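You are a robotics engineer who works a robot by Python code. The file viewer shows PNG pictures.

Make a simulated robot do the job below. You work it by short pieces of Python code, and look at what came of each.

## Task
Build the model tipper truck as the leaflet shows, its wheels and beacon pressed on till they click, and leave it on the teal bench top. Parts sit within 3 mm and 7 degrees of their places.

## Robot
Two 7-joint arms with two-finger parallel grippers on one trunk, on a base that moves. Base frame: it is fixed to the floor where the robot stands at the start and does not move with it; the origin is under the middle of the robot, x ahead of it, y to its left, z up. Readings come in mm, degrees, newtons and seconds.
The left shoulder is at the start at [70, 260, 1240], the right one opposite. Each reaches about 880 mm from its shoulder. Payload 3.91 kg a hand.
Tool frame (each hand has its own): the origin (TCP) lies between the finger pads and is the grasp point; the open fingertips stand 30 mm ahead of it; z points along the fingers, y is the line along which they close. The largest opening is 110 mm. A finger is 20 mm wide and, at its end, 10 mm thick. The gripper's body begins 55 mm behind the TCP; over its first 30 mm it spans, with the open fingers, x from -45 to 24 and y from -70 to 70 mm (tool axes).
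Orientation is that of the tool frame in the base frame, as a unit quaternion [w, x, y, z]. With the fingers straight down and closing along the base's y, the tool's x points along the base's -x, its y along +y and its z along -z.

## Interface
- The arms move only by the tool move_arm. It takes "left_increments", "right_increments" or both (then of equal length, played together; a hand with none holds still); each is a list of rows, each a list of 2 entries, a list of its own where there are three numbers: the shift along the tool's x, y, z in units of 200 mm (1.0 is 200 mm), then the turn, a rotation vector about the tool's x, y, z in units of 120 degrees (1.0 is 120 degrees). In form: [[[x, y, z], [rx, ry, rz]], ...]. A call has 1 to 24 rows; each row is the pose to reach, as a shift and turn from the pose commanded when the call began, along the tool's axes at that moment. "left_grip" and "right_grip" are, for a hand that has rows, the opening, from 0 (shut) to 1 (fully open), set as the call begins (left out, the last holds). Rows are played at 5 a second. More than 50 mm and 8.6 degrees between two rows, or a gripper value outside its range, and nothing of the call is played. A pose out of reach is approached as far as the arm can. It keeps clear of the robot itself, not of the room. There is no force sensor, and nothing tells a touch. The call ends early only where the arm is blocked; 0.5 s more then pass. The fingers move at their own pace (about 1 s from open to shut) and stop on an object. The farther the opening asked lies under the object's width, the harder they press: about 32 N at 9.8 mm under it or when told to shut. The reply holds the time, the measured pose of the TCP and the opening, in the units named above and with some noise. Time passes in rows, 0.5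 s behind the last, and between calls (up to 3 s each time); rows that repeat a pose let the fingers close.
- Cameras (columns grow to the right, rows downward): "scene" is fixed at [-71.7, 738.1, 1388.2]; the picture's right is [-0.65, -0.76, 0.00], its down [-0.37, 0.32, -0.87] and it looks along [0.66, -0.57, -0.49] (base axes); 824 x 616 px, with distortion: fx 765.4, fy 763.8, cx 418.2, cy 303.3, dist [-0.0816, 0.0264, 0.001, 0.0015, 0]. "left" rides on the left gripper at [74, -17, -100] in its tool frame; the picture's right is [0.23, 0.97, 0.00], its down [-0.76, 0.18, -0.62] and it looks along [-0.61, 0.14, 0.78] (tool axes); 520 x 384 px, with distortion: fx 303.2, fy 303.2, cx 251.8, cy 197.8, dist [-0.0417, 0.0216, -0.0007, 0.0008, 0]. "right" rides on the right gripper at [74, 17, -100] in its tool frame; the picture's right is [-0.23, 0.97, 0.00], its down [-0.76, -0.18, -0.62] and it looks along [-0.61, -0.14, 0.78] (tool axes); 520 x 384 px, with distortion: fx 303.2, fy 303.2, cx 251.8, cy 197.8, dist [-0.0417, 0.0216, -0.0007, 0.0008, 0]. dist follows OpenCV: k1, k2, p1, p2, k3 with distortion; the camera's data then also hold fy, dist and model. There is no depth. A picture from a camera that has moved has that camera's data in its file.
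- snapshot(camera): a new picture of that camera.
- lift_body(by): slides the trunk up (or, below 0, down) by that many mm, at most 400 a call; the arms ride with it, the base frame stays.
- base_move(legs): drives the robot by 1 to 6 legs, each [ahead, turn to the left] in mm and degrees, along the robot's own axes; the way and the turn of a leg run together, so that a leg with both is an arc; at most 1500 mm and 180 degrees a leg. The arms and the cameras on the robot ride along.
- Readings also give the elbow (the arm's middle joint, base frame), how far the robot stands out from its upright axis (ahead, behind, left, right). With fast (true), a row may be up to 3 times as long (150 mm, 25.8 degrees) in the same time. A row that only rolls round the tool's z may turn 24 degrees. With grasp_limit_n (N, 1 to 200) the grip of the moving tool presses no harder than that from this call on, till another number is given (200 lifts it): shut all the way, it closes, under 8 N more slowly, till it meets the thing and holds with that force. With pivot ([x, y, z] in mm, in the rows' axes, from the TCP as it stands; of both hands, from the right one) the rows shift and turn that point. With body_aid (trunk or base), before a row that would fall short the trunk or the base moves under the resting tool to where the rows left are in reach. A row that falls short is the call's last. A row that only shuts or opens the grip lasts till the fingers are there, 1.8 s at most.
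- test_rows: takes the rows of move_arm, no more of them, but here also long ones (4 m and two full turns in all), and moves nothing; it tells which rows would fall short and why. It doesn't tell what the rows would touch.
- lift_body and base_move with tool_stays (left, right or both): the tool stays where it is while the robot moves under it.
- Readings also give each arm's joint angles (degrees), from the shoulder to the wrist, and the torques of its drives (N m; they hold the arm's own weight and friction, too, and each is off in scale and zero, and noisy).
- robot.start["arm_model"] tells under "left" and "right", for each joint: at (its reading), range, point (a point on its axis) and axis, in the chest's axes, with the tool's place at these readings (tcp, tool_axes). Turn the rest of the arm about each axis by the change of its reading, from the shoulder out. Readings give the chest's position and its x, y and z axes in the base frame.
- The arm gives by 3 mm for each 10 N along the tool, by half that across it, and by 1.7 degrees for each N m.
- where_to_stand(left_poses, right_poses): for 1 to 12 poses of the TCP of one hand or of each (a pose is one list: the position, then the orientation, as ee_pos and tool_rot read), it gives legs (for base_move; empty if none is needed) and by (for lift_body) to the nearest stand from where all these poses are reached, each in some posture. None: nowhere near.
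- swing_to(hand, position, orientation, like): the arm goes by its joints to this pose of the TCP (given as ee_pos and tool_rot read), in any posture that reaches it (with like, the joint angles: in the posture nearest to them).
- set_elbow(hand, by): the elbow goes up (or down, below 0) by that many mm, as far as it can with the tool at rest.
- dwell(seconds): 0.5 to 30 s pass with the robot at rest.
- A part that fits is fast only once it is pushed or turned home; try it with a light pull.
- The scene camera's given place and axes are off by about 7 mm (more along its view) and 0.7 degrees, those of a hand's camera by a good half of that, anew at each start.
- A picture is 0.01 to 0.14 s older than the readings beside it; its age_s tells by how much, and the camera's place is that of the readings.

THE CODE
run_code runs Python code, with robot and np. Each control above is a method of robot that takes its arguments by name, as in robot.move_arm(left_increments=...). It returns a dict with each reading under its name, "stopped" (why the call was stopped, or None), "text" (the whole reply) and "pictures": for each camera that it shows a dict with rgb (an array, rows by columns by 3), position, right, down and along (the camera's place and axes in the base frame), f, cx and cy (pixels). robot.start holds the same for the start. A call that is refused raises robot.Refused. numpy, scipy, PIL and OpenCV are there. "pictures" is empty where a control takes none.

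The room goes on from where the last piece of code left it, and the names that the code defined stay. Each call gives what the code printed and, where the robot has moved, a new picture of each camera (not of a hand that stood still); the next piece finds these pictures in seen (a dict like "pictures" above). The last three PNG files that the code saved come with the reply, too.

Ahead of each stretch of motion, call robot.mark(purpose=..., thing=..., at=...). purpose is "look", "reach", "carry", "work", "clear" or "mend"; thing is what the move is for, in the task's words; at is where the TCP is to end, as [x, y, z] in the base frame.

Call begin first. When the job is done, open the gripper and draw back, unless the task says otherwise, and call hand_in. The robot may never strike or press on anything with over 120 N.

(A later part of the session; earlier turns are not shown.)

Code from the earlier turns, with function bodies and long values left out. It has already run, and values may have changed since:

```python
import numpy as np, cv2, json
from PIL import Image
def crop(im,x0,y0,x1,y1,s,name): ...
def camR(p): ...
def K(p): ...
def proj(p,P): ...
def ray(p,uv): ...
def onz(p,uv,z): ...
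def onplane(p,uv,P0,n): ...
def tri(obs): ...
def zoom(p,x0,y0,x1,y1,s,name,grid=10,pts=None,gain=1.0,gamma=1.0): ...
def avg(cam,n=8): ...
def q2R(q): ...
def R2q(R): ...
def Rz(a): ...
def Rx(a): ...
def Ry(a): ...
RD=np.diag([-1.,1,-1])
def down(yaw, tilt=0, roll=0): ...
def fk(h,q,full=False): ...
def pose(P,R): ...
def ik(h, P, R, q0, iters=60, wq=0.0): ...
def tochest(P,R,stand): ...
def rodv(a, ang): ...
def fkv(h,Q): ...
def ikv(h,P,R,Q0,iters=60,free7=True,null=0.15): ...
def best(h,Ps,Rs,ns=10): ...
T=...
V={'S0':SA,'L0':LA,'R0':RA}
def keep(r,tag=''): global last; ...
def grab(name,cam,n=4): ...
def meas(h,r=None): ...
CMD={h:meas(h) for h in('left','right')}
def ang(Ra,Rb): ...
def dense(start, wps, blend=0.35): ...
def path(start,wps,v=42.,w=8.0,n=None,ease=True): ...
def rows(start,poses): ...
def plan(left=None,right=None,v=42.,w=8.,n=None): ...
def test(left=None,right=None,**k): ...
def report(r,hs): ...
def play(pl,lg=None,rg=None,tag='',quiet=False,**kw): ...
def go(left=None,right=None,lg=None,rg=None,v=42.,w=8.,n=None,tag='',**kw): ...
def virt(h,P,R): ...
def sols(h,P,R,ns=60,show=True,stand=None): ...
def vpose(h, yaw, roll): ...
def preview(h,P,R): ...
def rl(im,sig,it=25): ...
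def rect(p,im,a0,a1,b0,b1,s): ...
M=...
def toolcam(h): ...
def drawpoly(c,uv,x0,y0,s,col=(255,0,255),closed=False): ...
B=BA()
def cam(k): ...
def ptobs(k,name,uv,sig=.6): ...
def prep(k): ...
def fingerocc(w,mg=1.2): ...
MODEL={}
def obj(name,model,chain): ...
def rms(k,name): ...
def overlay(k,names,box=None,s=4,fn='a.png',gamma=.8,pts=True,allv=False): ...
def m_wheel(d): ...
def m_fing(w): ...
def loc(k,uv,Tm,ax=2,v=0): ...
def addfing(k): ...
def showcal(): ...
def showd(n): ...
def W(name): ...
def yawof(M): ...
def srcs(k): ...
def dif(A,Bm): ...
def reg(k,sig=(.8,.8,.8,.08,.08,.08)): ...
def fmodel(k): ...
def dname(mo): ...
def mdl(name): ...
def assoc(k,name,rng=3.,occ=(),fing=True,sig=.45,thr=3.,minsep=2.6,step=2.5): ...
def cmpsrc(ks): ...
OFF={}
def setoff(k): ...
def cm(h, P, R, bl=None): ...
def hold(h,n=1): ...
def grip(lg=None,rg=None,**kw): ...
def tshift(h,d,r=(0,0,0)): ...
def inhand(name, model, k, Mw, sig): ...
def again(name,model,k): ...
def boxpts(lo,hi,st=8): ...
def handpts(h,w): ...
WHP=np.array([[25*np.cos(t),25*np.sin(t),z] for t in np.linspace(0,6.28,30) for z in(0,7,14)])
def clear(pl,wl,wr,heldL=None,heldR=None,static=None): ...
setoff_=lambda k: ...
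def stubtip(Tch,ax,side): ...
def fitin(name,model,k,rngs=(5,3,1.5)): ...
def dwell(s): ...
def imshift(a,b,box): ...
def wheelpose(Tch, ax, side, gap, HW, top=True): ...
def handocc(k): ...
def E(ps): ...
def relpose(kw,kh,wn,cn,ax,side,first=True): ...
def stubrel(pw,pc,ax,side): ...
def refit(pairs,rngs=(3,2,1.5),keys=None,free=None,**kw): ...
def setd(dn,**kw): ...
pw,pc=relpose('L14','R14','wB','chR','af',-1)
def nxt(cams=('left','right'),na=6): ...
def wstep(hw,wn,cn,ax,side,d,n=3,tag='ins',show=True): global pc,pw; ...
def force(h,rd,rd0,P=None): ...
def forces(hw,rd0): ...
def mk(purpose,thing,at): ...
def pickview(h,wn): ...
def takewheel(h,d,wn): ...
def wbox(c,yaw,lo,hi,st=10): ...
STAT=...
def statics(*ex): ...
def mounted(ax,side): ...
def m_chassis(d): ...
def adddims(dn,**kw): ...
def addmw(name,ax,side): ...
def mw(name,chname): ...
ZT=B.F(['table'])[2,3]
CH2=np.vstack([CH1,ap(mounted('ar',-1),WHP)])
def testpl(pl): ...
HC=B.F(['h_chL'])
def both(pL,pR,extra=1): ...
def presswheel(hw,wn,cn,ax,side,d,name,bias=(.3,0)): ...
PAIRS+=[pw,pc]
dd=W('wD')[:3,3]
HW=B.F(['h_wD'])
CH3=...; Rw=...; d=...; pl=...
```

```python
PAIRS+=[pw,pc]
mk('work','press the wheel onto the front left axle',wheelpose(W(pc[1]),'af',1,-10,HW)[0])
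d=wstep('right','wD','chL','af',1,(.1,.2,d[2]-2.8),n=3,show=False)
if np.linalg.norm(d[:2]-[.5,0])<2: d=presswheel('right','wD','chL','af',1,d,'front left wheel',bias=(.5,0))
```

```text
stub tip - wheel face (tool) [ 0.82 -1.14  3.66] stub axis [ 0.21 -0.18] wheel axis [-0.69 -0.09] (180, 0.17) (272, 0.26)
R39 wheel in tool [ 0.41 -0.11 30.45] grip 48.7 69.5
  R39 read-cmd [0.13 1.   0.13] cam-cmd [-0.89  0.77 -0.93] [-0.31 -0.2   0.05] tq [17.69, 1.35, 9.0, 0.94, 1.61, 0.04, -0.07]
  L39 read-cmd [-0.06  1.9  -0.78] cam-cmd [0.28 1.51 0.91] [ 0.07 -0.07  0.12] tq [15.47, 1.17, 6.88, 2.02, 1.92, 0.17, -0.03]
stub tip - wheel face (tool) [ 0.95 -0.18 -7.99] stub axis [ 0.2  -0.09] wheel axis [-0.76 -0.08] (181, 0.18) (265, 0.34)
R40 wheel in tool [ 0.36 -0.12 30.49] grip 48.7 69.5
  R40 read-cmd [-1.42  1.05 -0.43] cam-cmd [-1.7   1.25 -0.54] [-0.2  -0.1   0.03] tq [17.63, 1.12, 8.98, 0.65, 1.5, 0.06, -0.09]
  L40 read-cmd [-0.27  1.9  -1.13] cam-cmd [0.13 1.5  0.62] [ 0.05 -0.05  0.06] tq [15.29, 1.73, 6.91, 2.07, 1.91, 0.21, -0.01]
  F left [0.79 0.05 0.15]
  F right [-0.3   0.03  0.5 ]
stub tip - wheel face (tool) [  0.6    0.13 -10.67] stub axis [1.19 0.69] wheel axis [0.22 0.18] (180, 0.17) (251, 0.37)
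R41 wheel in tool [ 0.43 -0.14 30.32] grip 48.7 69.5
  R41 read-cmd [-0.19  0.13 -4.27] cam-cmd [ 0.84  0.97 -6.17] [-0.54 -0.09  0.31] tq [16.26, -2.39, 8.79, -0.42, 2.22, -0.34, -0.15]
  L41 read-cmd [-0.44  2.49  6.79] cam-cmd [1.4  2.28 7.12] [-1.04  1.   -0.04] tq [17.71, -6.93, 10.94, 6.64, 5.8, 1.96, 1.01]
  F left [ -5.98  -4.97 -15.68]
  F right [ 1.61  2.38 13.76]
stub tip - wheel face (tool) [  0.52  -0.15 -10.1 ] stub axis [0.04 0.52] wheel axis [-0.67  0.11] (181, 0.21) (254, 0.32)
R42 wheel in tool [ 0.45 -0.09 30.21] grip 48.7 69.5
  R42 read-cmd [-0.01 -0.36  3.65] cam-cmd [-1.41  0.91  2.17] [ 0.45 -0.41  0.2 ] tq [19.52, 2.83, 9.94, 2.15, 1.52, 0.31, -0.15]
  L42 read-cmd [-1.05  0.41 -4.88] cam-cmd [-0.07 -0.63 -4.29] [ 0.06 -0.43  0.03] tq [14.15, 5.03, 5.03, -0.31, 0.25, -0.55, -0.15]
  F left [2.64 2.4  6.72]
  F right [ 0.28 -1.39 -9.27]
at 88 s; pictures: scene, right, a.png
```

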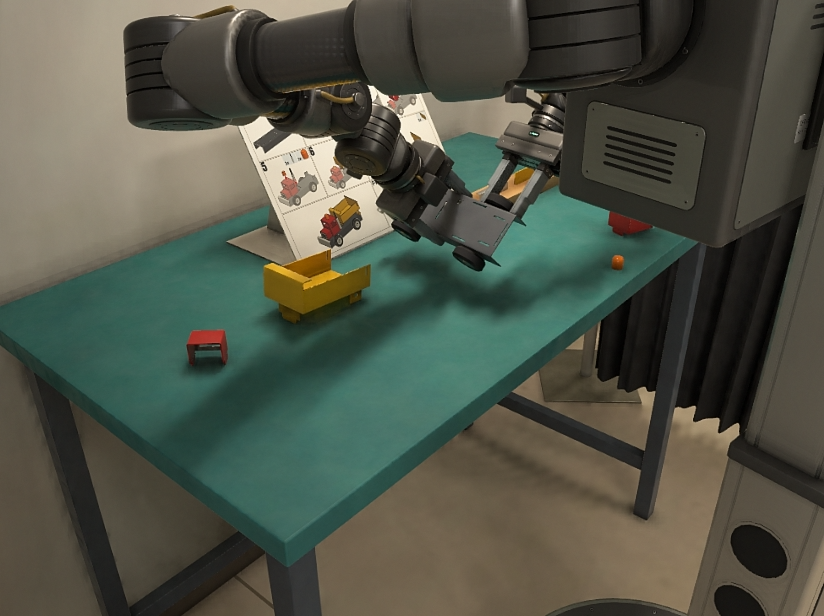

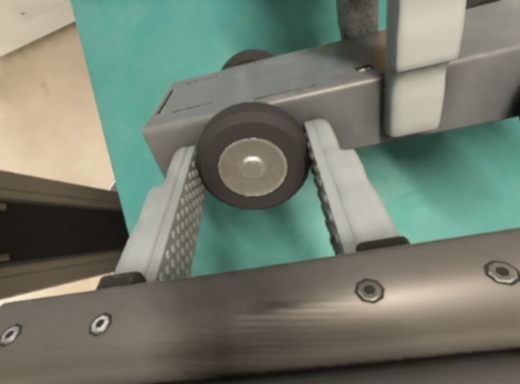

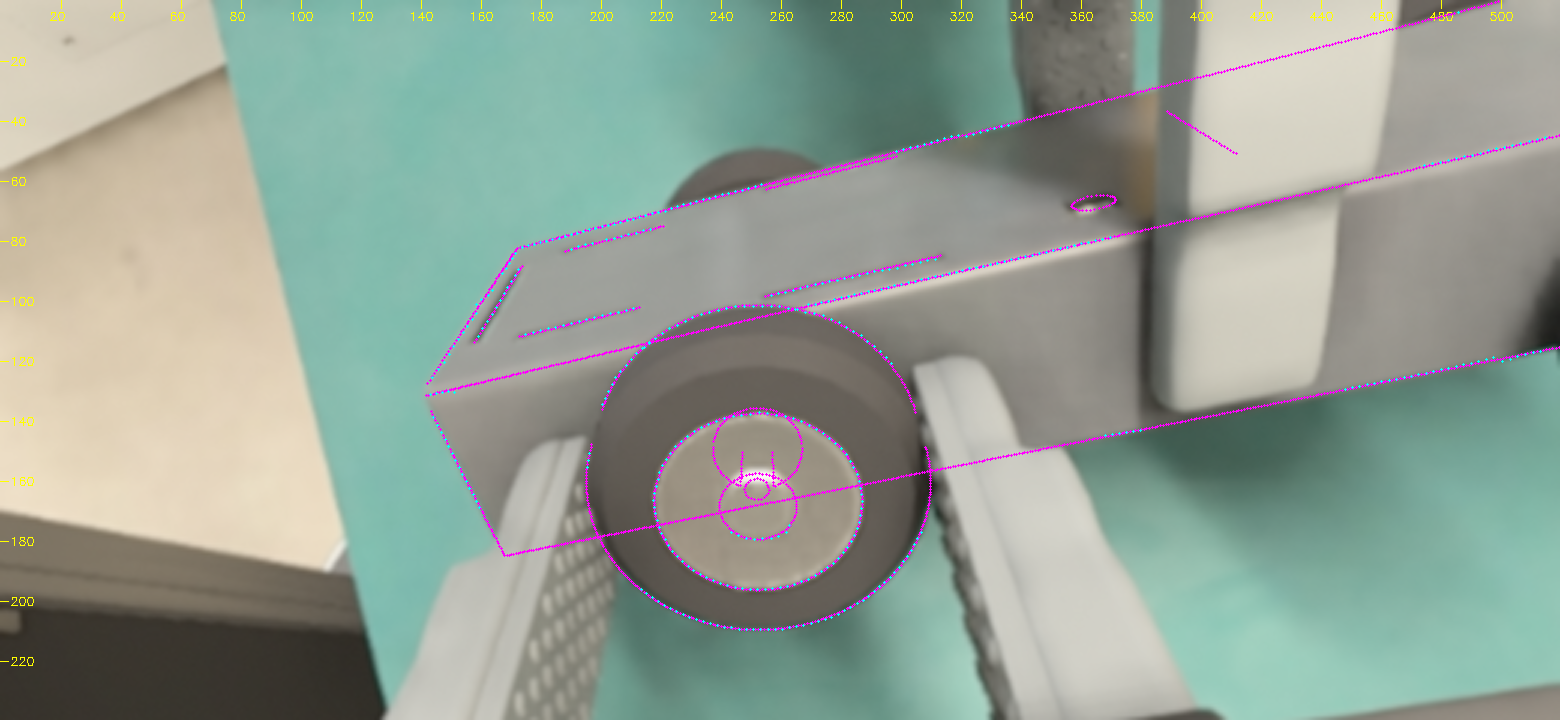

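```python
PAIRS+=[pw,pc]; addmw('FL','af',1); refit(PAIRS[-6:],(1.5,)); ZT=B.F(['table'])[2,3]; HC=B.F(['h_chL']); CH4=np.vstack([CH3,ap(mounted('af',1),WHP)])
print(tri([(cam('S0'),(479,194)),(cam('L2'),(55,107))]),tri([(cam('S0'),(507,182.5)),(cam('R2'),(374,147)),(cam('R1'),(371.5,247))]))
Tset=T([545,0,ZT+45.5],Rz(180)); TLs=Tset@inv(HC); print(TLs[:3,3]); OFF['left']=np.array([1.2,0,0,0,.1,0]); OFF['right']=np.array([0,-.5,.5,0,0,0])
Rw=[tshift('right',(0,0,-48))+(20,),((720,-230,1030),vpose('right',225,15),50),((840,-258,965),down(188))]
Lw=[cm('left',TLs[:3,3]+[0,0,30],TLs[:3,:3],15),cm('left',TLs[:3,3]+[0,0,4],TLs[:3,:3])]
def mkpl(): return both([CMD['left']]*4+path(CMD['left'],Lw,15,5.5)+[cm('left',TLs[:3,3]+[0,0,z],TLs[:3,:3]) for z in(1.5,-.5)],path(CMD['right'],Rw,30,7),0)
pl=mkpl(); clear(pl,70,104,ap(HC,CH4),None,statics('truck'))
if testpl(pl):
    mk('clear','front left wheel',meas('right')[0]-CMD['right'][1][:,2]*40)
    play({'right':[tshift('right',(0,0,4))]*2},rg=68,tag='open',quiet=True)
    mk('carry','chassis with its wheels to the bench top',TLs[:3,3]); play(mkpl(),tag='setdown2'); i=nxt(('left','right','scene'),8)
    k='L%d'%i; again('chL','chassis',k); Mx=W('chL@'+k); print(ap(Mx,[[-47.8,45,-45.5],[-186,45,-45.5],[-47.8,-45,-45.5],[-186,-45,-45.5]])[:,2]-ZT)
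    zoom(V['R%d'%i],100,20,420,240,5,'a.png',20,gamma=.8)
```

```text
(array([ 836.57, -215.87,  900.07]), [0.34, 0.34]) (array([ 853.33, -309.95,  895.74]), [0.35, 0.76, 1.0])
[662.04   0.03 911.94]
LR gap / height L / height R / static L,R
[[ 15  41  54  62  74  89 102 115 124 124 123 127 135 148 157 162 162]
 [ 41  41  41  41  39  36  34  32  30  29  29  27  23  10   3   1  -1]
 [131 149 148 143 139 135 132 129 126 120 114 105  96  87  78  75  75]
 [ 35  35  35  35  37  42  48  53  60  66  73  78  79  77  74  73  72]
 [165 174 180 175 155 138 123 110 100  88  75  60  45  33  23  19  19]]
17 rows: every row is in reach
left pos [660.7  -0.8 912.1] err(tool) [-0.14  0.84 -0.65] rot [-0.16  0.12 -0.24] grip 69.5 q [87.3, -3.5, -117.0, 93.5, -63.1, -4.6, 7.1]
right pos [ 841.4 -258.7  962.4] err(tool) [1.29 0.89 2.6 ] rot [ 0.01 -0.11 -0.02] grip 67.5 q [91.9, 21.9, -116.6, 68.5, -66.3, 10.9, -49.6]
t 92.5 stopped None chest [222.9, -0.3, 1318.0]
[ 0.11  0.52 -0.09  0.33]
at 93 s; pictures: scene, right, left, a.png
```

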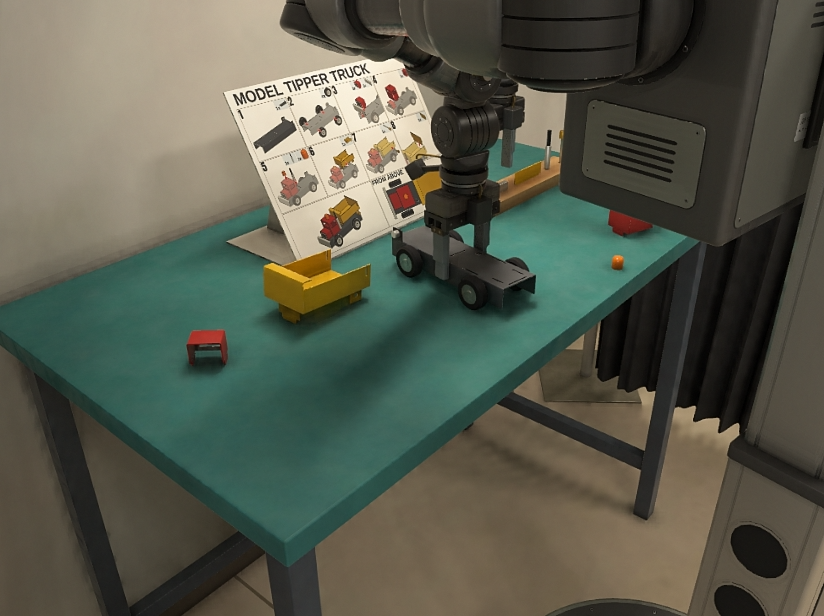

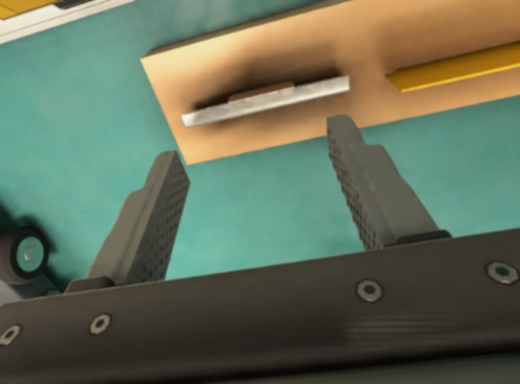

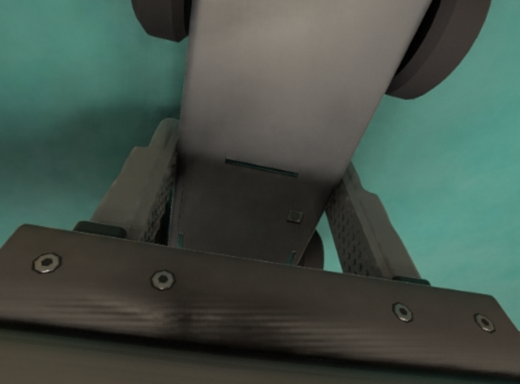

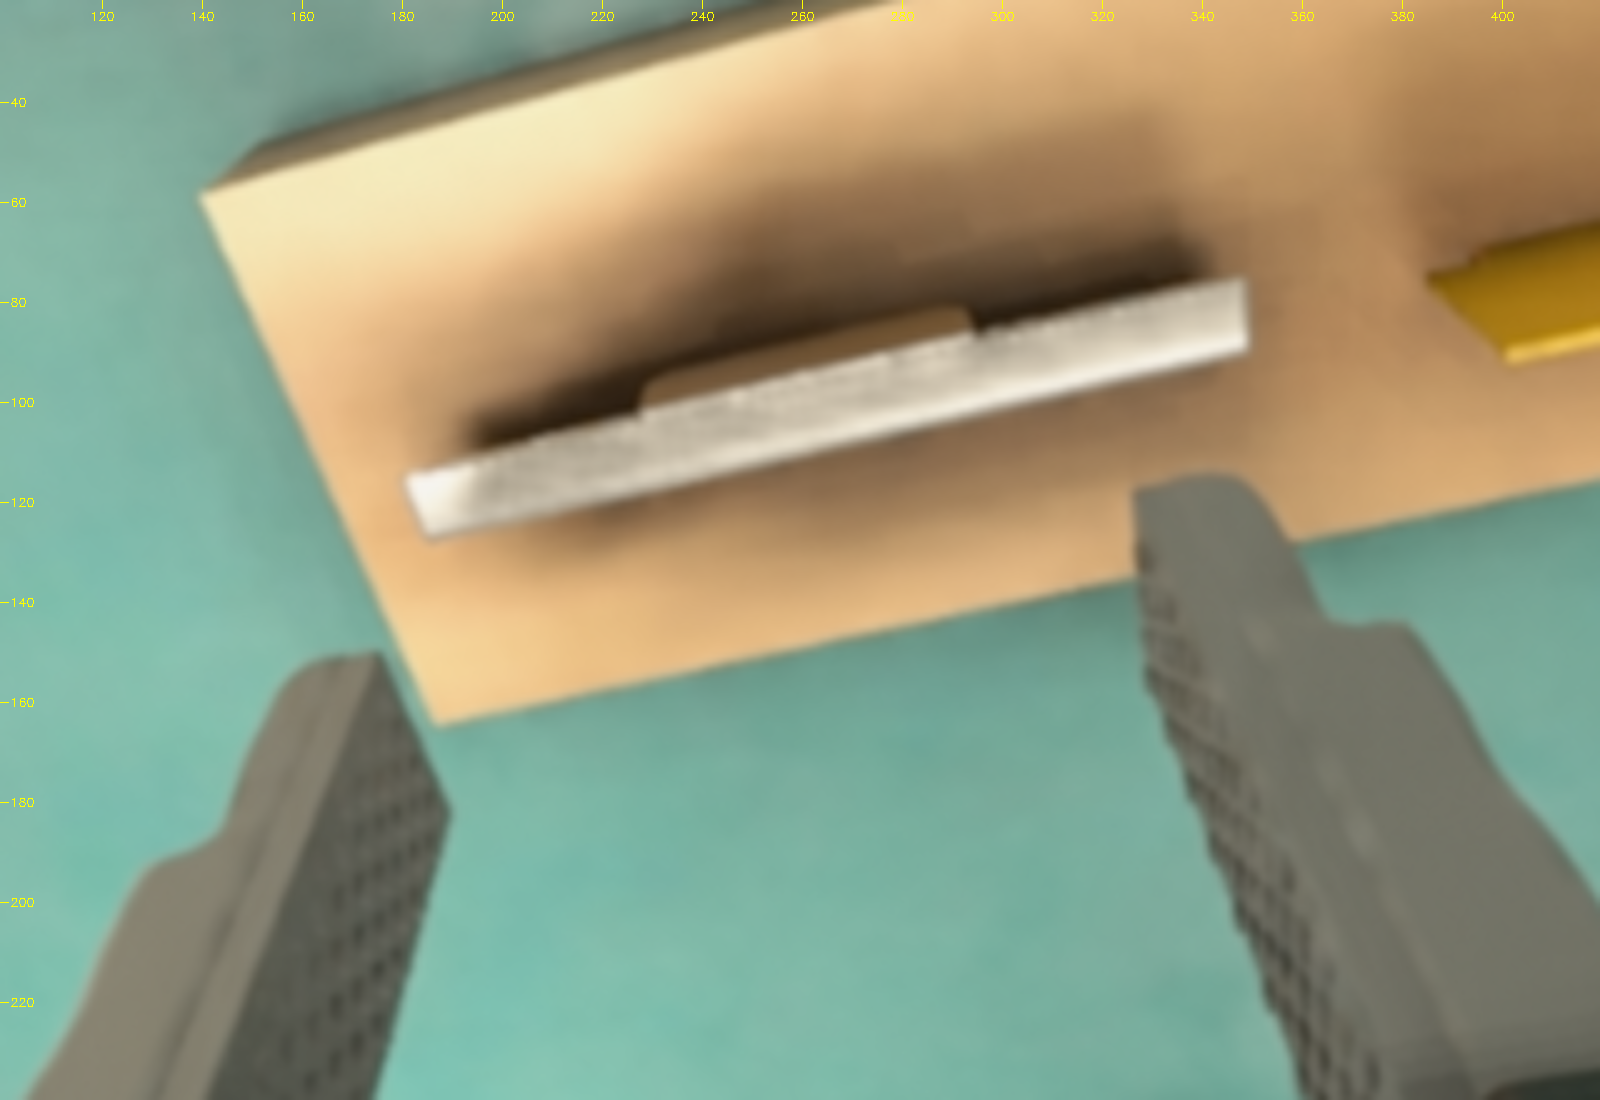

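```python
kT=k; B.frame('ch2',W('chL@'+kT),[2,2,.5,.2,.2,1]); obj('ch2','chassis',['ch2']); STAT['truck']=ap(W('ch2'),CH4)
cs={n:tri([(cam('S0'),a),(cam('L2'),b)]) for n,(a,b) in dict(FL=((191.5,330),(463.7,135.3)),FR=((223.5,329),(455.5,114.5)),RR=((220,343),(478,102)),RL=((186.3,343.7),(485.5,122.5))).items()}
for n,v in cs.items(): print(n,v)
f=(cs['FL'][0]+cs['FR'][0])/2; rr=(cs['RL'][0]+cs['RR'][0])/2; hb=np.degrees(np.arctan2(*(f-rr)[1::-1])); cb=(f+rr)/2; print(hb,np.linalg.norm(f-rr),np.linalg.norm(cs['FL'][0]-cs['FR'][0]),cb)
a=zoom(V['S0'],178,320,238,375,12,None,10,gamma=.7); b=zoom(V['L2'],438,88,498,143,12,None,10,gamma=.7); Image.fromarray(np.hstack([a,b])).save('a.png')
sols('left',cb+[0,0,60],down(hb)); sols('left',cb+[0,0,60],down(hb+180))
```

```text
FL (array([738.8 , 404.9 , 899.04]), [0.19, 0.19])
FR (array([712.78, 371.79, 898.28]), [1.46, 1.46])
RR (array([687.33, 391.63, 897.69]), [0.52, 0.52])
RL (array([712.52, 424.88, 898.42]), [0.71, 0.71])
-37.593429909540625 32.64541797880294 42.12098206075565 [712.86 398.3  898.36]
     [  91.   52. -111.  100.  -71.   -3.   99.] m 13 elbow [ 546.  542. 1304.]
     [ 97. -13. 120. 101.  61.   1. 146.] m 10 elbow [ 665.  198. 1338.]
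     [-66. 143.  22. 104. -35.   8. 111.] m 0 elbow [ 586.  478. 1409.]
     [  91.   52. -111.  100.  -71.   -3.  -81.] m 13 elbow [ 545.  542. 1304.]
     [ 97. -13. 120. 101.  61.   1. -34.] m 10 elbow [ 665.  198. 1338.]
     [-66. 143.  22. 104. -35.   8. -69.] m 0 elbow [ 586.  478. 1409.]
at 93 s; pictures: a.png
```

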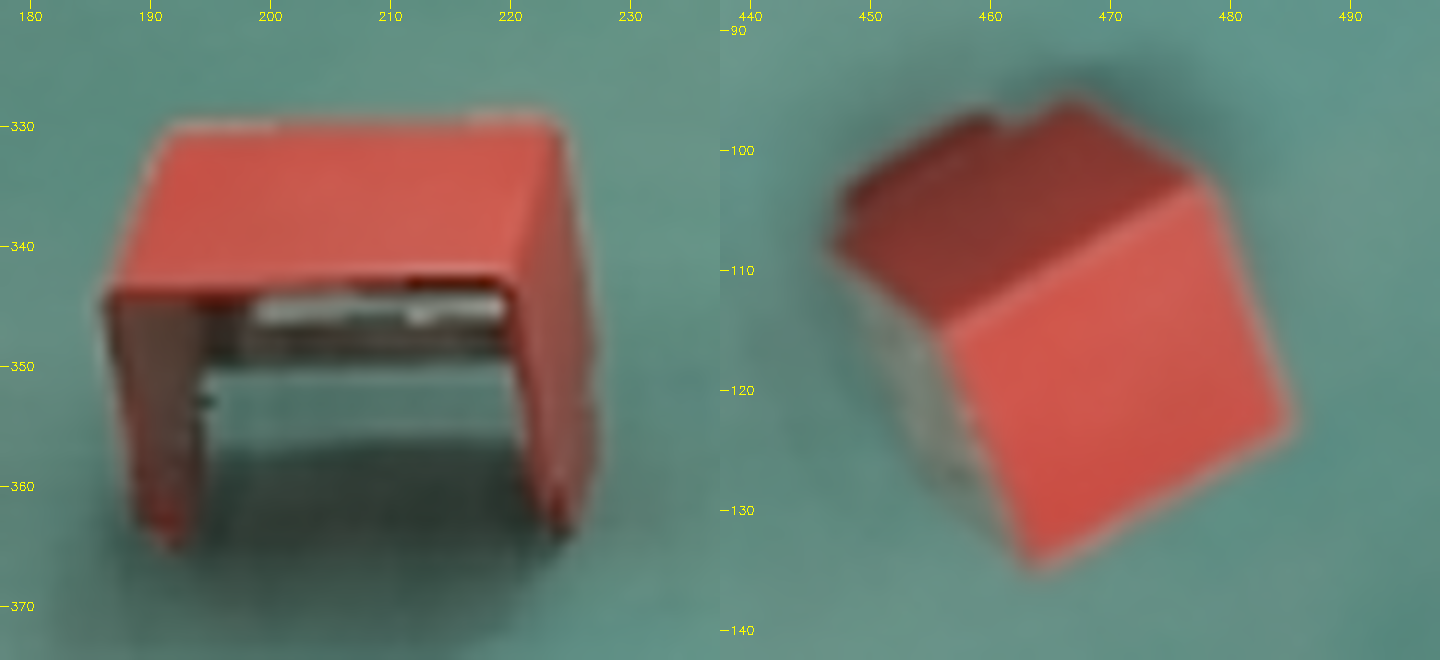

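```python
# leaflet plane from three views of the 'from above' panel
pts={'beacon':dict(R3=(192.5,5.3),L22=(56.5,88),L23=(49,100),L26=(44.3,104.3),L2=(132,164),R31=(505,227)),'exh':dict(L22=(77,67),L23=(70.3,77.3),L26=(66.5,81),R2=(495.3,151.3))}
for n,o in pts.items(): print(n,tri([(cam(k),uv) for k,uv in o.items()]))
Pb_=tri([(cam(k),uv) for k,uv in pts['beacon'].items()])[0]
ex_=np.array([np.sin(np.radians(8.4)),-np.cos(np.radians(8.4)),0]); fw=np.array([np.cos(np.radians(8.4)),np.sin(np.radians(8.4)),0])
tl_=onplane(cam('S0'),(223,92.5),B.x['p_leafBL'],ex_); e=tl_-B.x['p_leafBL']; lean=np.degrees(np.arctan2(e@fw,e[2])); print(lean)
ey_=-(fw*np.sin(np.radians(lean))+np.array([0,0,1])*np.cos(np.radians(lean)))
def rect2(k,a0,a1,b0,b1,s,sig=0):
    A,Bm=np.meshgrid(np.arange(a0,a1,1/s),np.arange(b0,b1,1/s)); X=Pb_+A[...,None]*ex_+Bm[...,None]*ey_
    m=proj(cam(k),X.reshape(-1,3)).reshape(*A.shape,2).astype(np.float32); im=V[k]['rgb'] if not sig else rl(V[k]['rgb'],sig,12)
    return cv2.remap(im,m[...,0],m[...,1],cv2.INTER_CUBIC).clip(0,255).astype(np.uint8)
Image.fromarray(np.vstack([rect2('L22',-60,140,-45,45,8,.5),rect2('R3',-60,140,-45,5,8,.8)])).save('a.png')
```

```text
beacon (array([ 911.36, -102.59,  901.86]), [0.56, 0.47, 0.97, 1.33, 1.11, 2.05])
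exh (array([ 906.34, -125.4 ,  890.9 ]), [0.39, 0.24, 0.49, 0.57])
30.425201300937292
at 93 s; pictures: a.png
```

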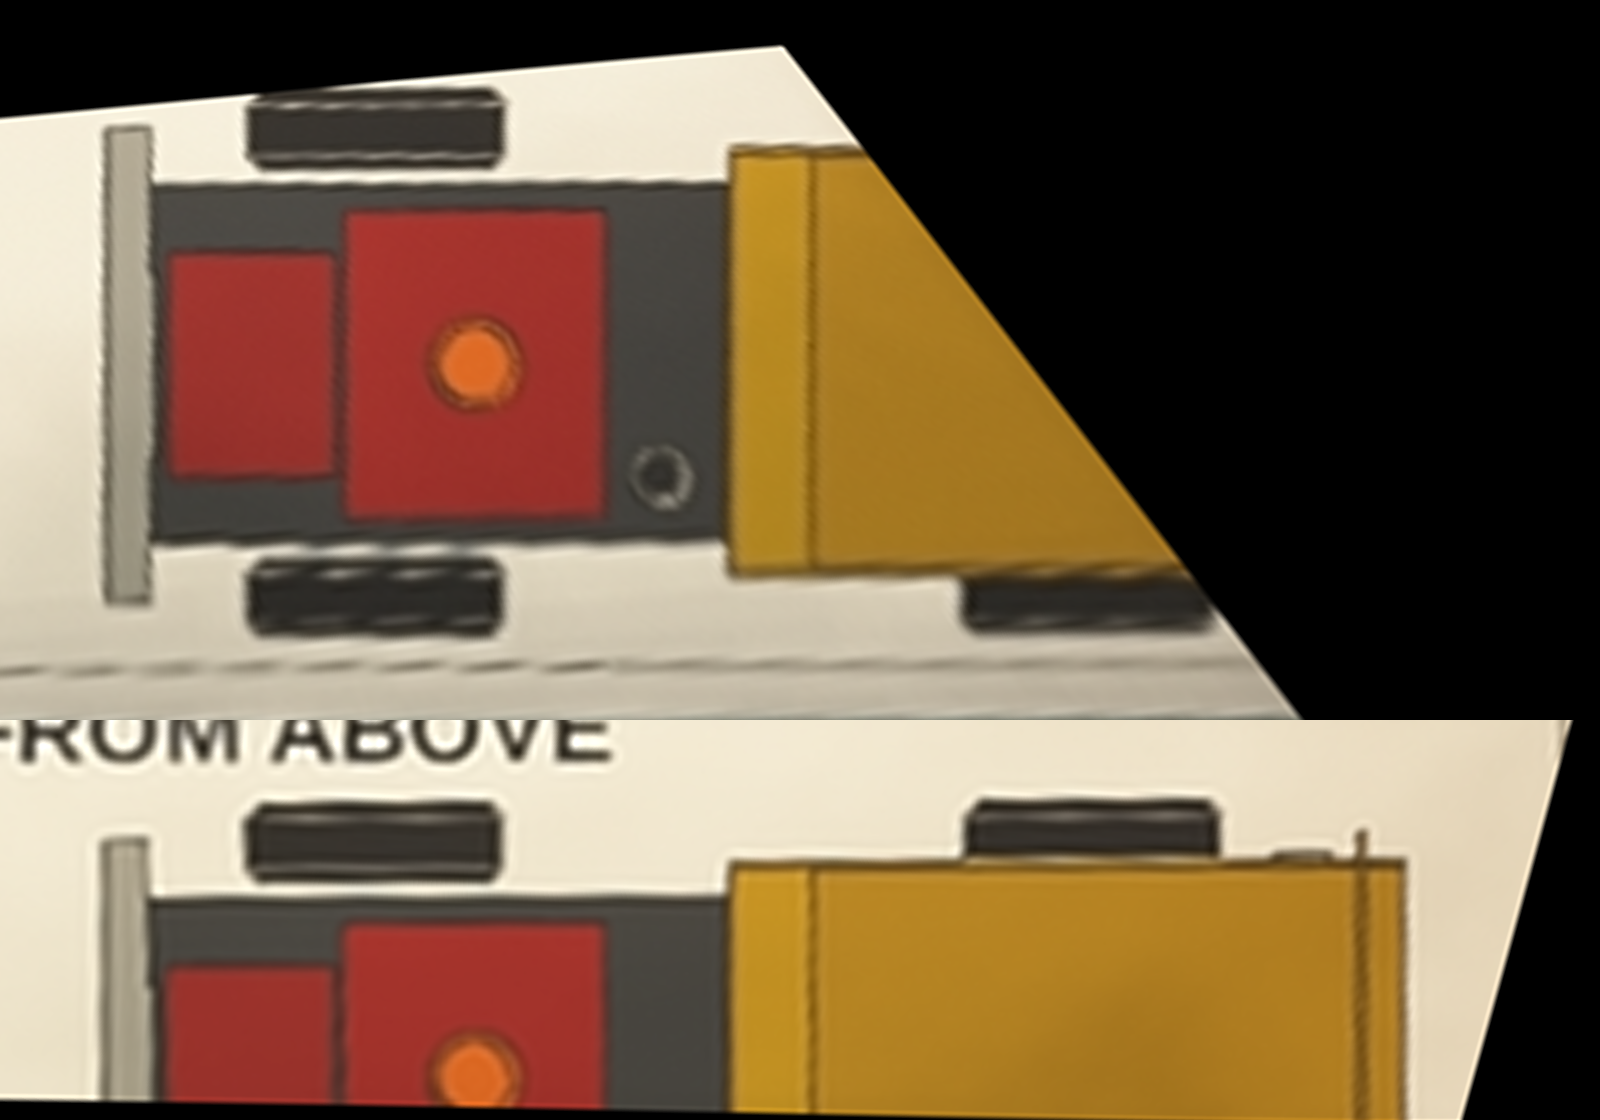

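```python
Lw=[tshift('left',(0,0,-80))+(30,),((690,250,1005),down(270),70),cm('left',(cb[0],cb[1],942),down(hb))]
pl={'left':path(CMD['left'],Lw,40,8)}; clear(pl,84,68,None,None,statics())
if testpl(pl):
    mk('clear','chassis',meas('left')[0]+[0,0,60]); play({'left':hold('left')},lg=84,tag='open',quiet=True)
    mk('reach','bonnet',(cb[0],cb[1],905)); pl['left']+=[pl['left'][-1]]; play(pl,tag='toBonnet'); i=nxt(('left','scene'),8)
    zoom(V['L%d'%i],170,50,350,200,7,'a.png',10,gamma=.7)
```

```text
LR gap / height L / height R / static L,R
[[161 162 174 193 214 230 243 259 278 300 325 352 380 407 434 450 463 478 492 509 517]
 [ 42  81 101 103 104 106 107 108 109 110 111 111 109 105 100  93  84  74  65  56  52]
 [ 75  75  75  75  75  75  75  75  75  75  75  75  75  75  75  75  75  75  75  75  75]
 [  8  36  56  58  59  59  59  39  32  33  34  33  31  28  25  41  44  29  20  11  15]
 [ 19  19  19  19  19  19  19  19  19  19  19  19  19  19  19  19  19  19  19  19  19]]
21 rows: every row is in reach
left pos [712.9 396.2 939.3] err(tool) [-2.26 -0.91  2.7 ] rot [-0.16  0.15 -0.04] grip 84.2 q [90.6, 51.0, -115.2, 98.7, -65.5, -3.4, 99.4]
t 97.8 stopped None chest [222.3, -0.8, 1317.1]
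at 98 s; pictures: scene, left, a.png
```

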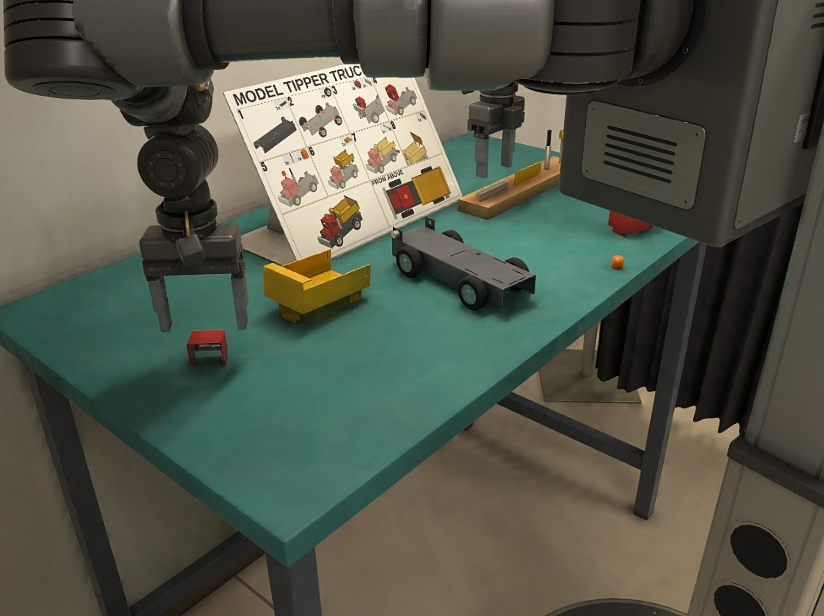

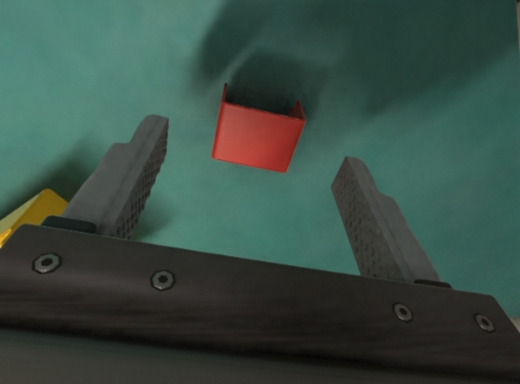

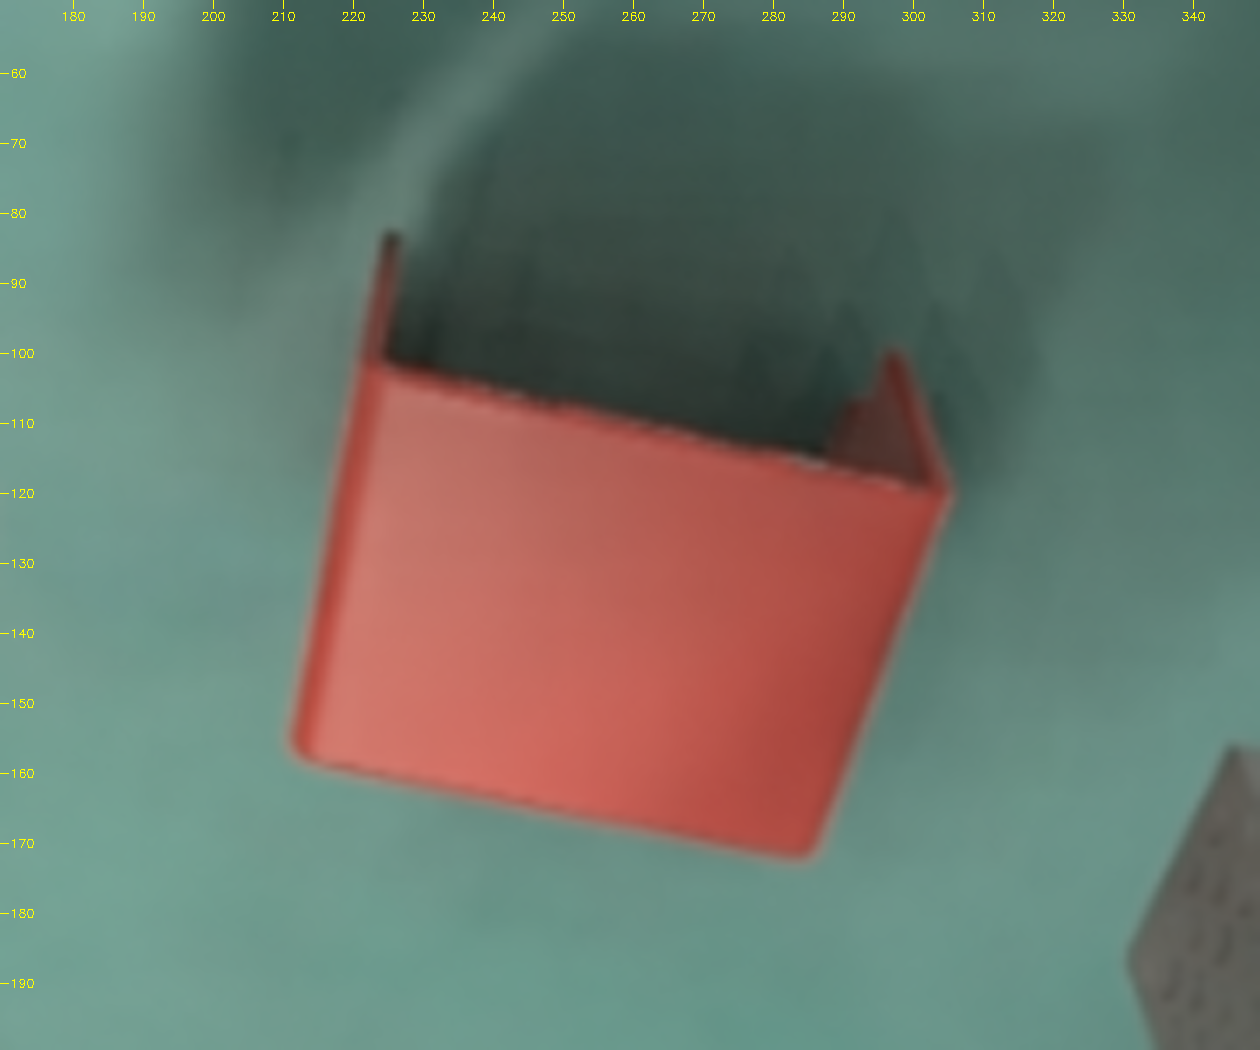

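```python
def m_bonnet(d):
    m=M(); l,w,h,rb=d['l']/2,d['w']/2,d['h'],d['rb']; c=rb*.62; a,b,td=d['t0']-d['tl'],d['t0']+d['tl'],d['td']
    m.face([(l,w-c,h),(l,-w+c,h),(-l,-w+c,h),(-l,w-c,h)]); m.line((l,w-rb,h),(l,-w+rb,h)); m.line((-l,w-rb,h-.7),(-l,-w+rb,h-.7),w=.7)
    m.face([(l,w-c,h-c),(l,-w+c,h-c),(l,-w+c,4),(l,w-c,4)])
    for s in(1,-1):
        y=s*w; ym=s*(w-.5); m.face([(l,y,0),(l,y,h-c),(-l,y,h-c),(-l,y,0)]); m.face([(l,y,h-c),(l,y-s*c,h),(-l,y-s*c,h),(-l,y,h-c)])
        m.bend((l,s*(w-rb),h-rb),(-l,s*(w-rb),h-rb),0,rb,(0,s,1)); m.line((-l,y,h-rb),(-l,y,0),w=.7); m.line((l,y,h-rb),(l,y,0),w=.5)
        m.poly([(-l,ym,0),(a,ym,0),(a,ym,-td),(b,ym,-td),(b,ym,0),(l,ym,0)],closed=False,face=False,w=.6); m.face([(a,ym,0),(a,ym,-td),(b,ym,-td),(b,ym,0)])
    return m
MODEL['bonnet']=m_bonnet
B.dims('d_bonnet',dict(l=(32.5,.7),w=(43.2,.3),h=(30,1.5),rb=(2,.6),t0=(0,.7),tl=(9.5,.7),td=(8,1)))
def ontable(name,model,xy,yaw,zfun,sig=(4,4,3)):
    B.frame(name,T([xy[0],xy[1],0],Rz(yaw)),[sig[0],sig[1],0,0,0,sig[2]]); z0=zfun(B.d('d_'+model)); B.frame(name+'z',T([0,0,z0],np.eye(3)),[0,0,3,0,0,0])
    B.add(name+'_on',[name+'z','d_'+model],lambda:np.array([(z0+B.x[name+'z'][2]-zfun(B.d('d_'+model)))/.05]),100); obj(name,model,['table',name,name+'z'])
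    return [name,name+'z','d_'+model]
fr=ontable('bon0','bonnet',cb,hb,lambda d:d['td']); kB='L%d'%i
ps=[(kB,'bon0'),('L2','bon0'),('S0','bon0')]
refit(ps,(4,2.5),keys=E(ps)+['bon0_on'],free=['bon0']); refit(ps,(2,1.5,1.2),keys=E(ps)+['bon0_on'],free=fr+['v_'+kB],minsep=2.,step=1.5); PAIRS+=ps
showd('d_bonnet'); print(B.x['bon0'],[rms(*p) for p in ps],setoff(kB),to6(inv(B.F(['v_'+kB]))@W('bon0')@T([0,0,36],RD)))
a=overlay(kB,['bon0'],(200,75,315,180),7,None); b=overlay('L2',['bon0'],(440,88,495,141),14,None)[:735]; Image.fromarray(np.hstack([a,b])).save('a.png')
```

```text
d_bonnet {'l': '32.17(0.14)', 'w': '43.32(0.18)', 'h': '30.53(0.65)', 'rb': '2.45(0.35)', 't0': '0.12(0.68)', 'tl': '9.62(0.68)', 'td': '7.83(0.64)'}
[0.32 0.36 0.   0.   0.   0.03] [(141, 0.15), (78, 0.33), (85, 0.37)] [ 3.2  -0.98 -0.98  0.18 -0.03 -0.01] [ 1.86 -0.24 36.68  0.21 -0.01 -0.04]
at 98 s; pictures: a.png
```

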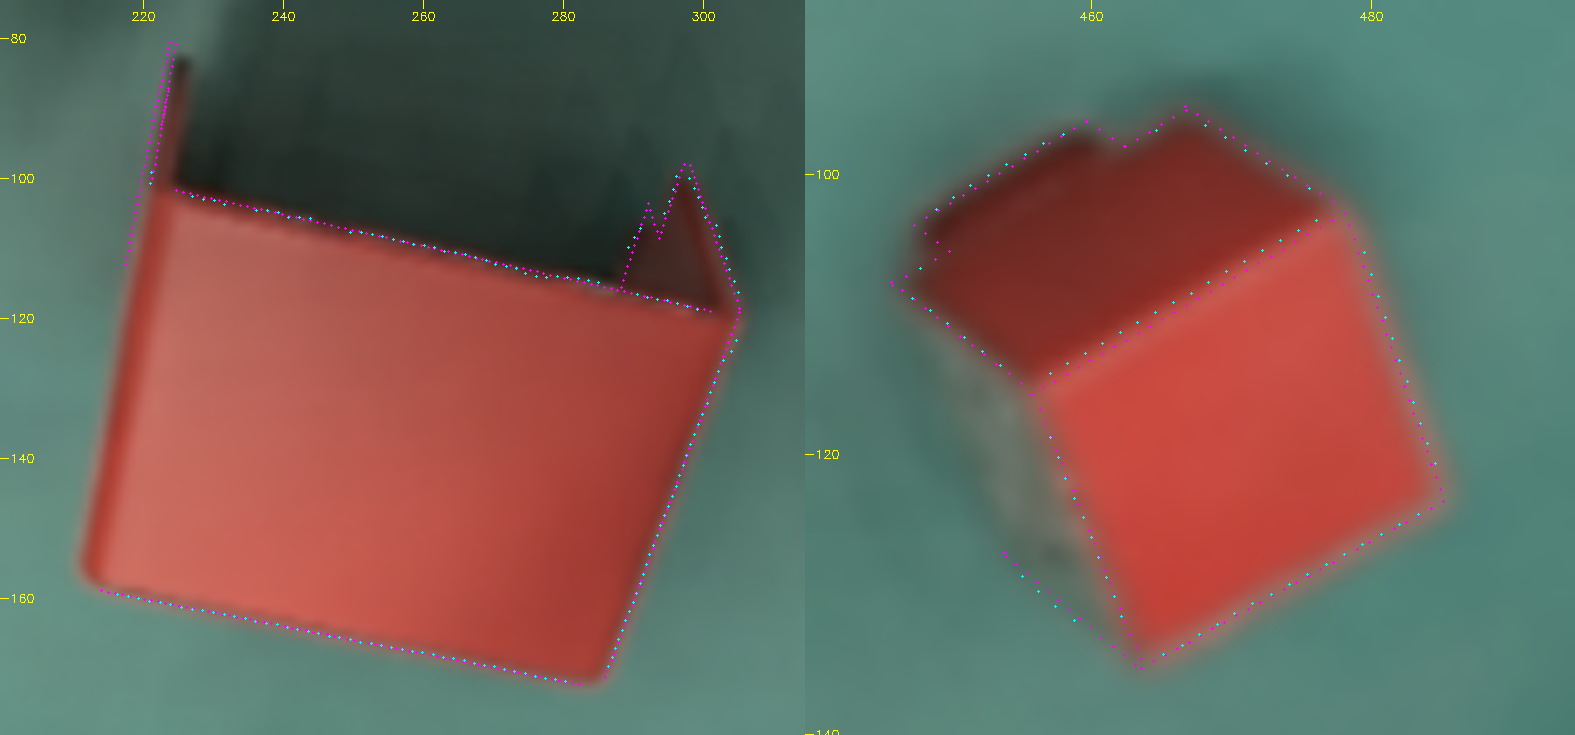

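```python
def m_bonnet(d):
    m=M(); l,w,h,rb=d['l']/2,d['w']/2,d['h'],d['rb']; c=rb+.1; a,b,td=d['t0']-d['tl'],d['t0']+d['tl'],d['td']; H=h-.1
    m.face([(l,w-c,H),(l,-w+c,H),(-l,-w+c,H),(-l,w-c,H)]); m.line((l,w-rb,h),(l,-w+rb,h)); m.line((-l,w-rb,h-.7),(-l,-w+rb,h-.7),w=.7)
    m.face([(l,w-c,h-c),(l,-w+c,h-c),(l,-w+c,4),(l,w-c,4)])
    for s in(1,-1):
        y=s*w; ym=s*(w-.5); m.face([(l,ym,0),(l,ym,h-c),(-l,ym,h-c),(-l,ym,0)]); m.face([(l,ym,h-c),(l,y-s*c,H),(-l,y-s*c,H),(-l,ym,h-c)])
        m.bend((l,s*(w-rb),h-rb),(-l,s*(w-rb),h-rb),0,rb,(0,s,1)); m.line((-l,y,h-rb),(-l,y,0),w=.7); m.line((l,y,h-rb),(l,y,0),w=.5)
        m.poly([(-l,ym,0),(a,ym,0),(a+d['tp'],ym,-td),(b-d['tp'],ym,-td),(b,ym,0),(l,ym,0)],closed=False,face=False,w=.6); m.face([(a,ym,0),(a+d['tp'],ym,-td),(b-d['tp'],ym,-td),(b,ym,0)])
    return m
MODEL['bonnet']=m_bonnet; adddims('d_bonnet',tp=(1,1))
_mc=m_chassis
def m_chassis2(d):
    m=_mc(d); L,w,H,rb=d['L'],d['W']/2,d['H'],d['rb']; c=rb+.1; keep_=[f for f in m.F if np.array(f)[:,2].max()>1]; m.F=keep_
    m.face([(0,w-c,-.1),(0,-w+c,-.1),(-L,-w+c,-.1),(-L,w-c,-.1)])
    for s in(1,-1):
        y=s*(w-.15); m.face([(0,y,-c),(0,y,-H),(-L,y,-H),(-L,y,-c)]); m.face([(0,y,-c),(0,s*(w-c),-.1),(-L,s*(w-c),-.1),(-L,y,-c)])
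    return m
MODEL['chassis']=m_chassis2
refit(ps,(3,2,1.5,1.2),keys=E(ps)+['bon0_on'],free=fr+['v_'+kB],minsep=1.6,step=1.5)
showd('d_bonnet'); print(B.x['bon0'],[rms(*p) for p in ps],setoff(kB)); dg=to6(inv(B.F(['v_'+kB]))@W('bon0')@T([0,0,36],RD)); print(dg)
a=overlay(kB,['bon0'],(200,75,315,180),7,None); b=overlay('S0',['bon0'],(180,320,235,373),14,None)[:735]; Image.fromarray(np.hstack([a,b])).save('a.png')
```

```text
d_bonnet {'l': '32.31(0.13)', 'w': '43.03(0.15)', 'h': '30.72(0.65)', 'rb': '2.58(0.36)', 't0': '0.12(0.69)', 'tl': '9.62(0.69)', 'td': '7.73(0.64)', 'tp': '0.88(0.99)'}
[ 0.33  0.42  0.    0.    0.   -0.05] [(158, 0.15), (77, 0.32), (87, 0.36)] [ 2.7  -1.04 -0.16  0.19 -0.03 -0.01]
[ 1.48  0.17 37.61  0.21 -0.02  0.04]
at 98 s; pictures: a.png
```

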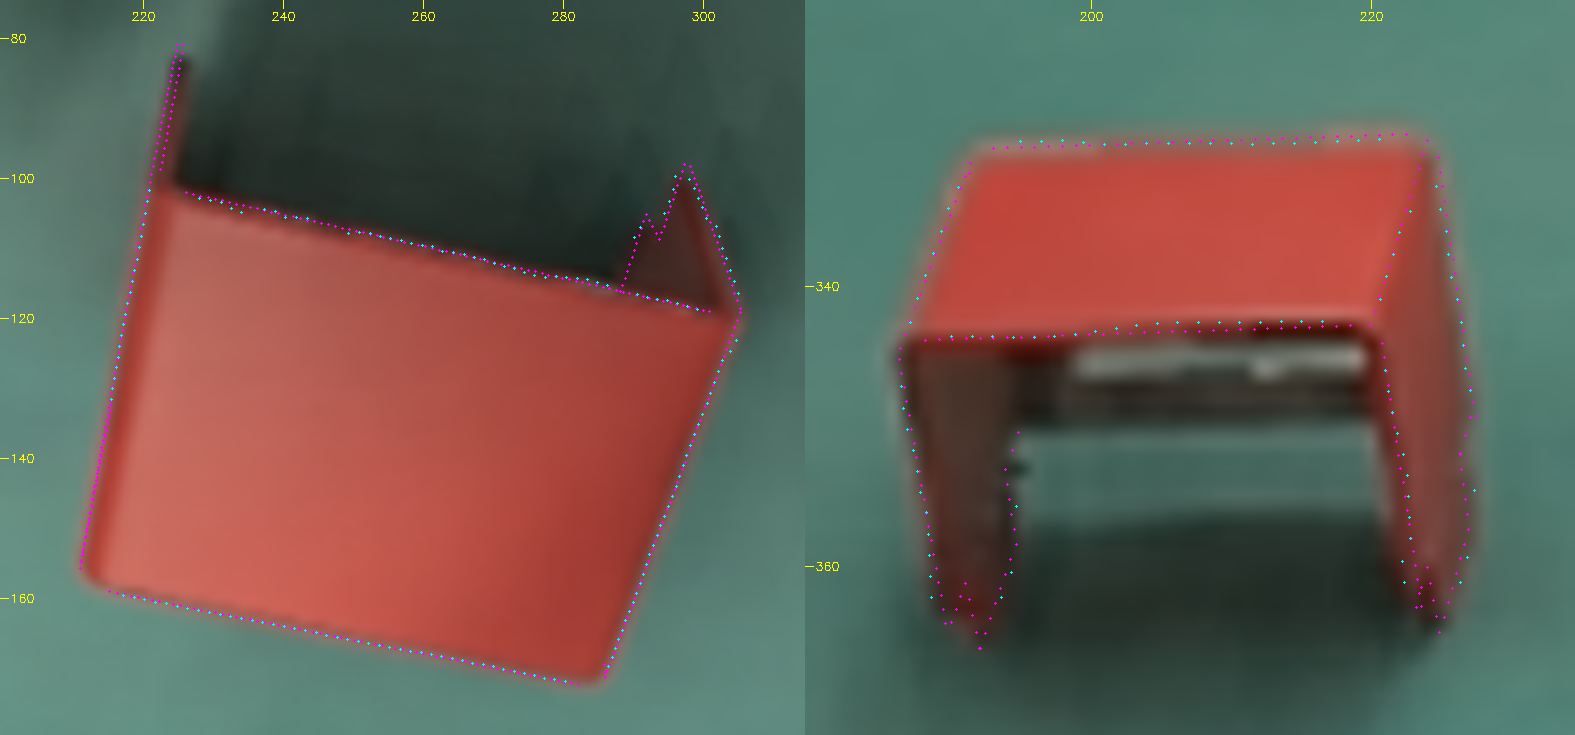

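```python
pl={'left':path(CMD['left'],[tshift('left',(.7,0,dg[2]))],16)}; play(pl,lg=58,tag='down',quiet=True)
play({'left':hold('left')},lg=0,tag='close'); i=nxt(('left',),8); k='L%d'%i
B.frame('h_bon',T([0,0,36],RD),[2,.3,2,.3,.7,.3]); p=fitin('bon','bonnet',k); PAIRS.append(p)
refit(ps+[p],(1.5,1.2),keys=E(ps+[p])+['bon0_on'],free=fr+['v_'+kB,'h_bon'],minsep=1.6,step=1.5); showd('d_bonnet'); print(B.x['h_bon'],B.sd('h_bon'))
overlay(k,[p[1]],(190,100,330,230),8,'a.png',gamma=.7)
```

```text
left pos [712.5 398.1 903.6] err(tool) [-1.44  0.31  0.79] rot [-0.16  0.15 -0.04] grip 42.5 q [85.8, 50.0, -115.4, 95.2, -61.8, -5.4, 97.0]
t 100.0 stopped None chest [222.5, -0.8, 1317.1]
L45 bon in tool [ 0.47 -0.28 36.42] rot [-0.24 -0.09  0.15] (94, 0.14)
d_bonnet {'l': '32.34(0.12)', 'w': '43.01(0.14)', 'h': '30.76(0.52)', 'rb': '2.42(0.30)', 't0': '0.12(0.69)', 'tl': '9.62(0.69)', 'td': '7.68(0.53)', 'tp': '0.88(0.99)'}
[-0.49 -0.27 -0.47 -0.19 -0.04  0.19] [0.28 0.13 0.62 0.21 0.28 0.2 ]
at 100 s; pictures: scene, left, a.png
```

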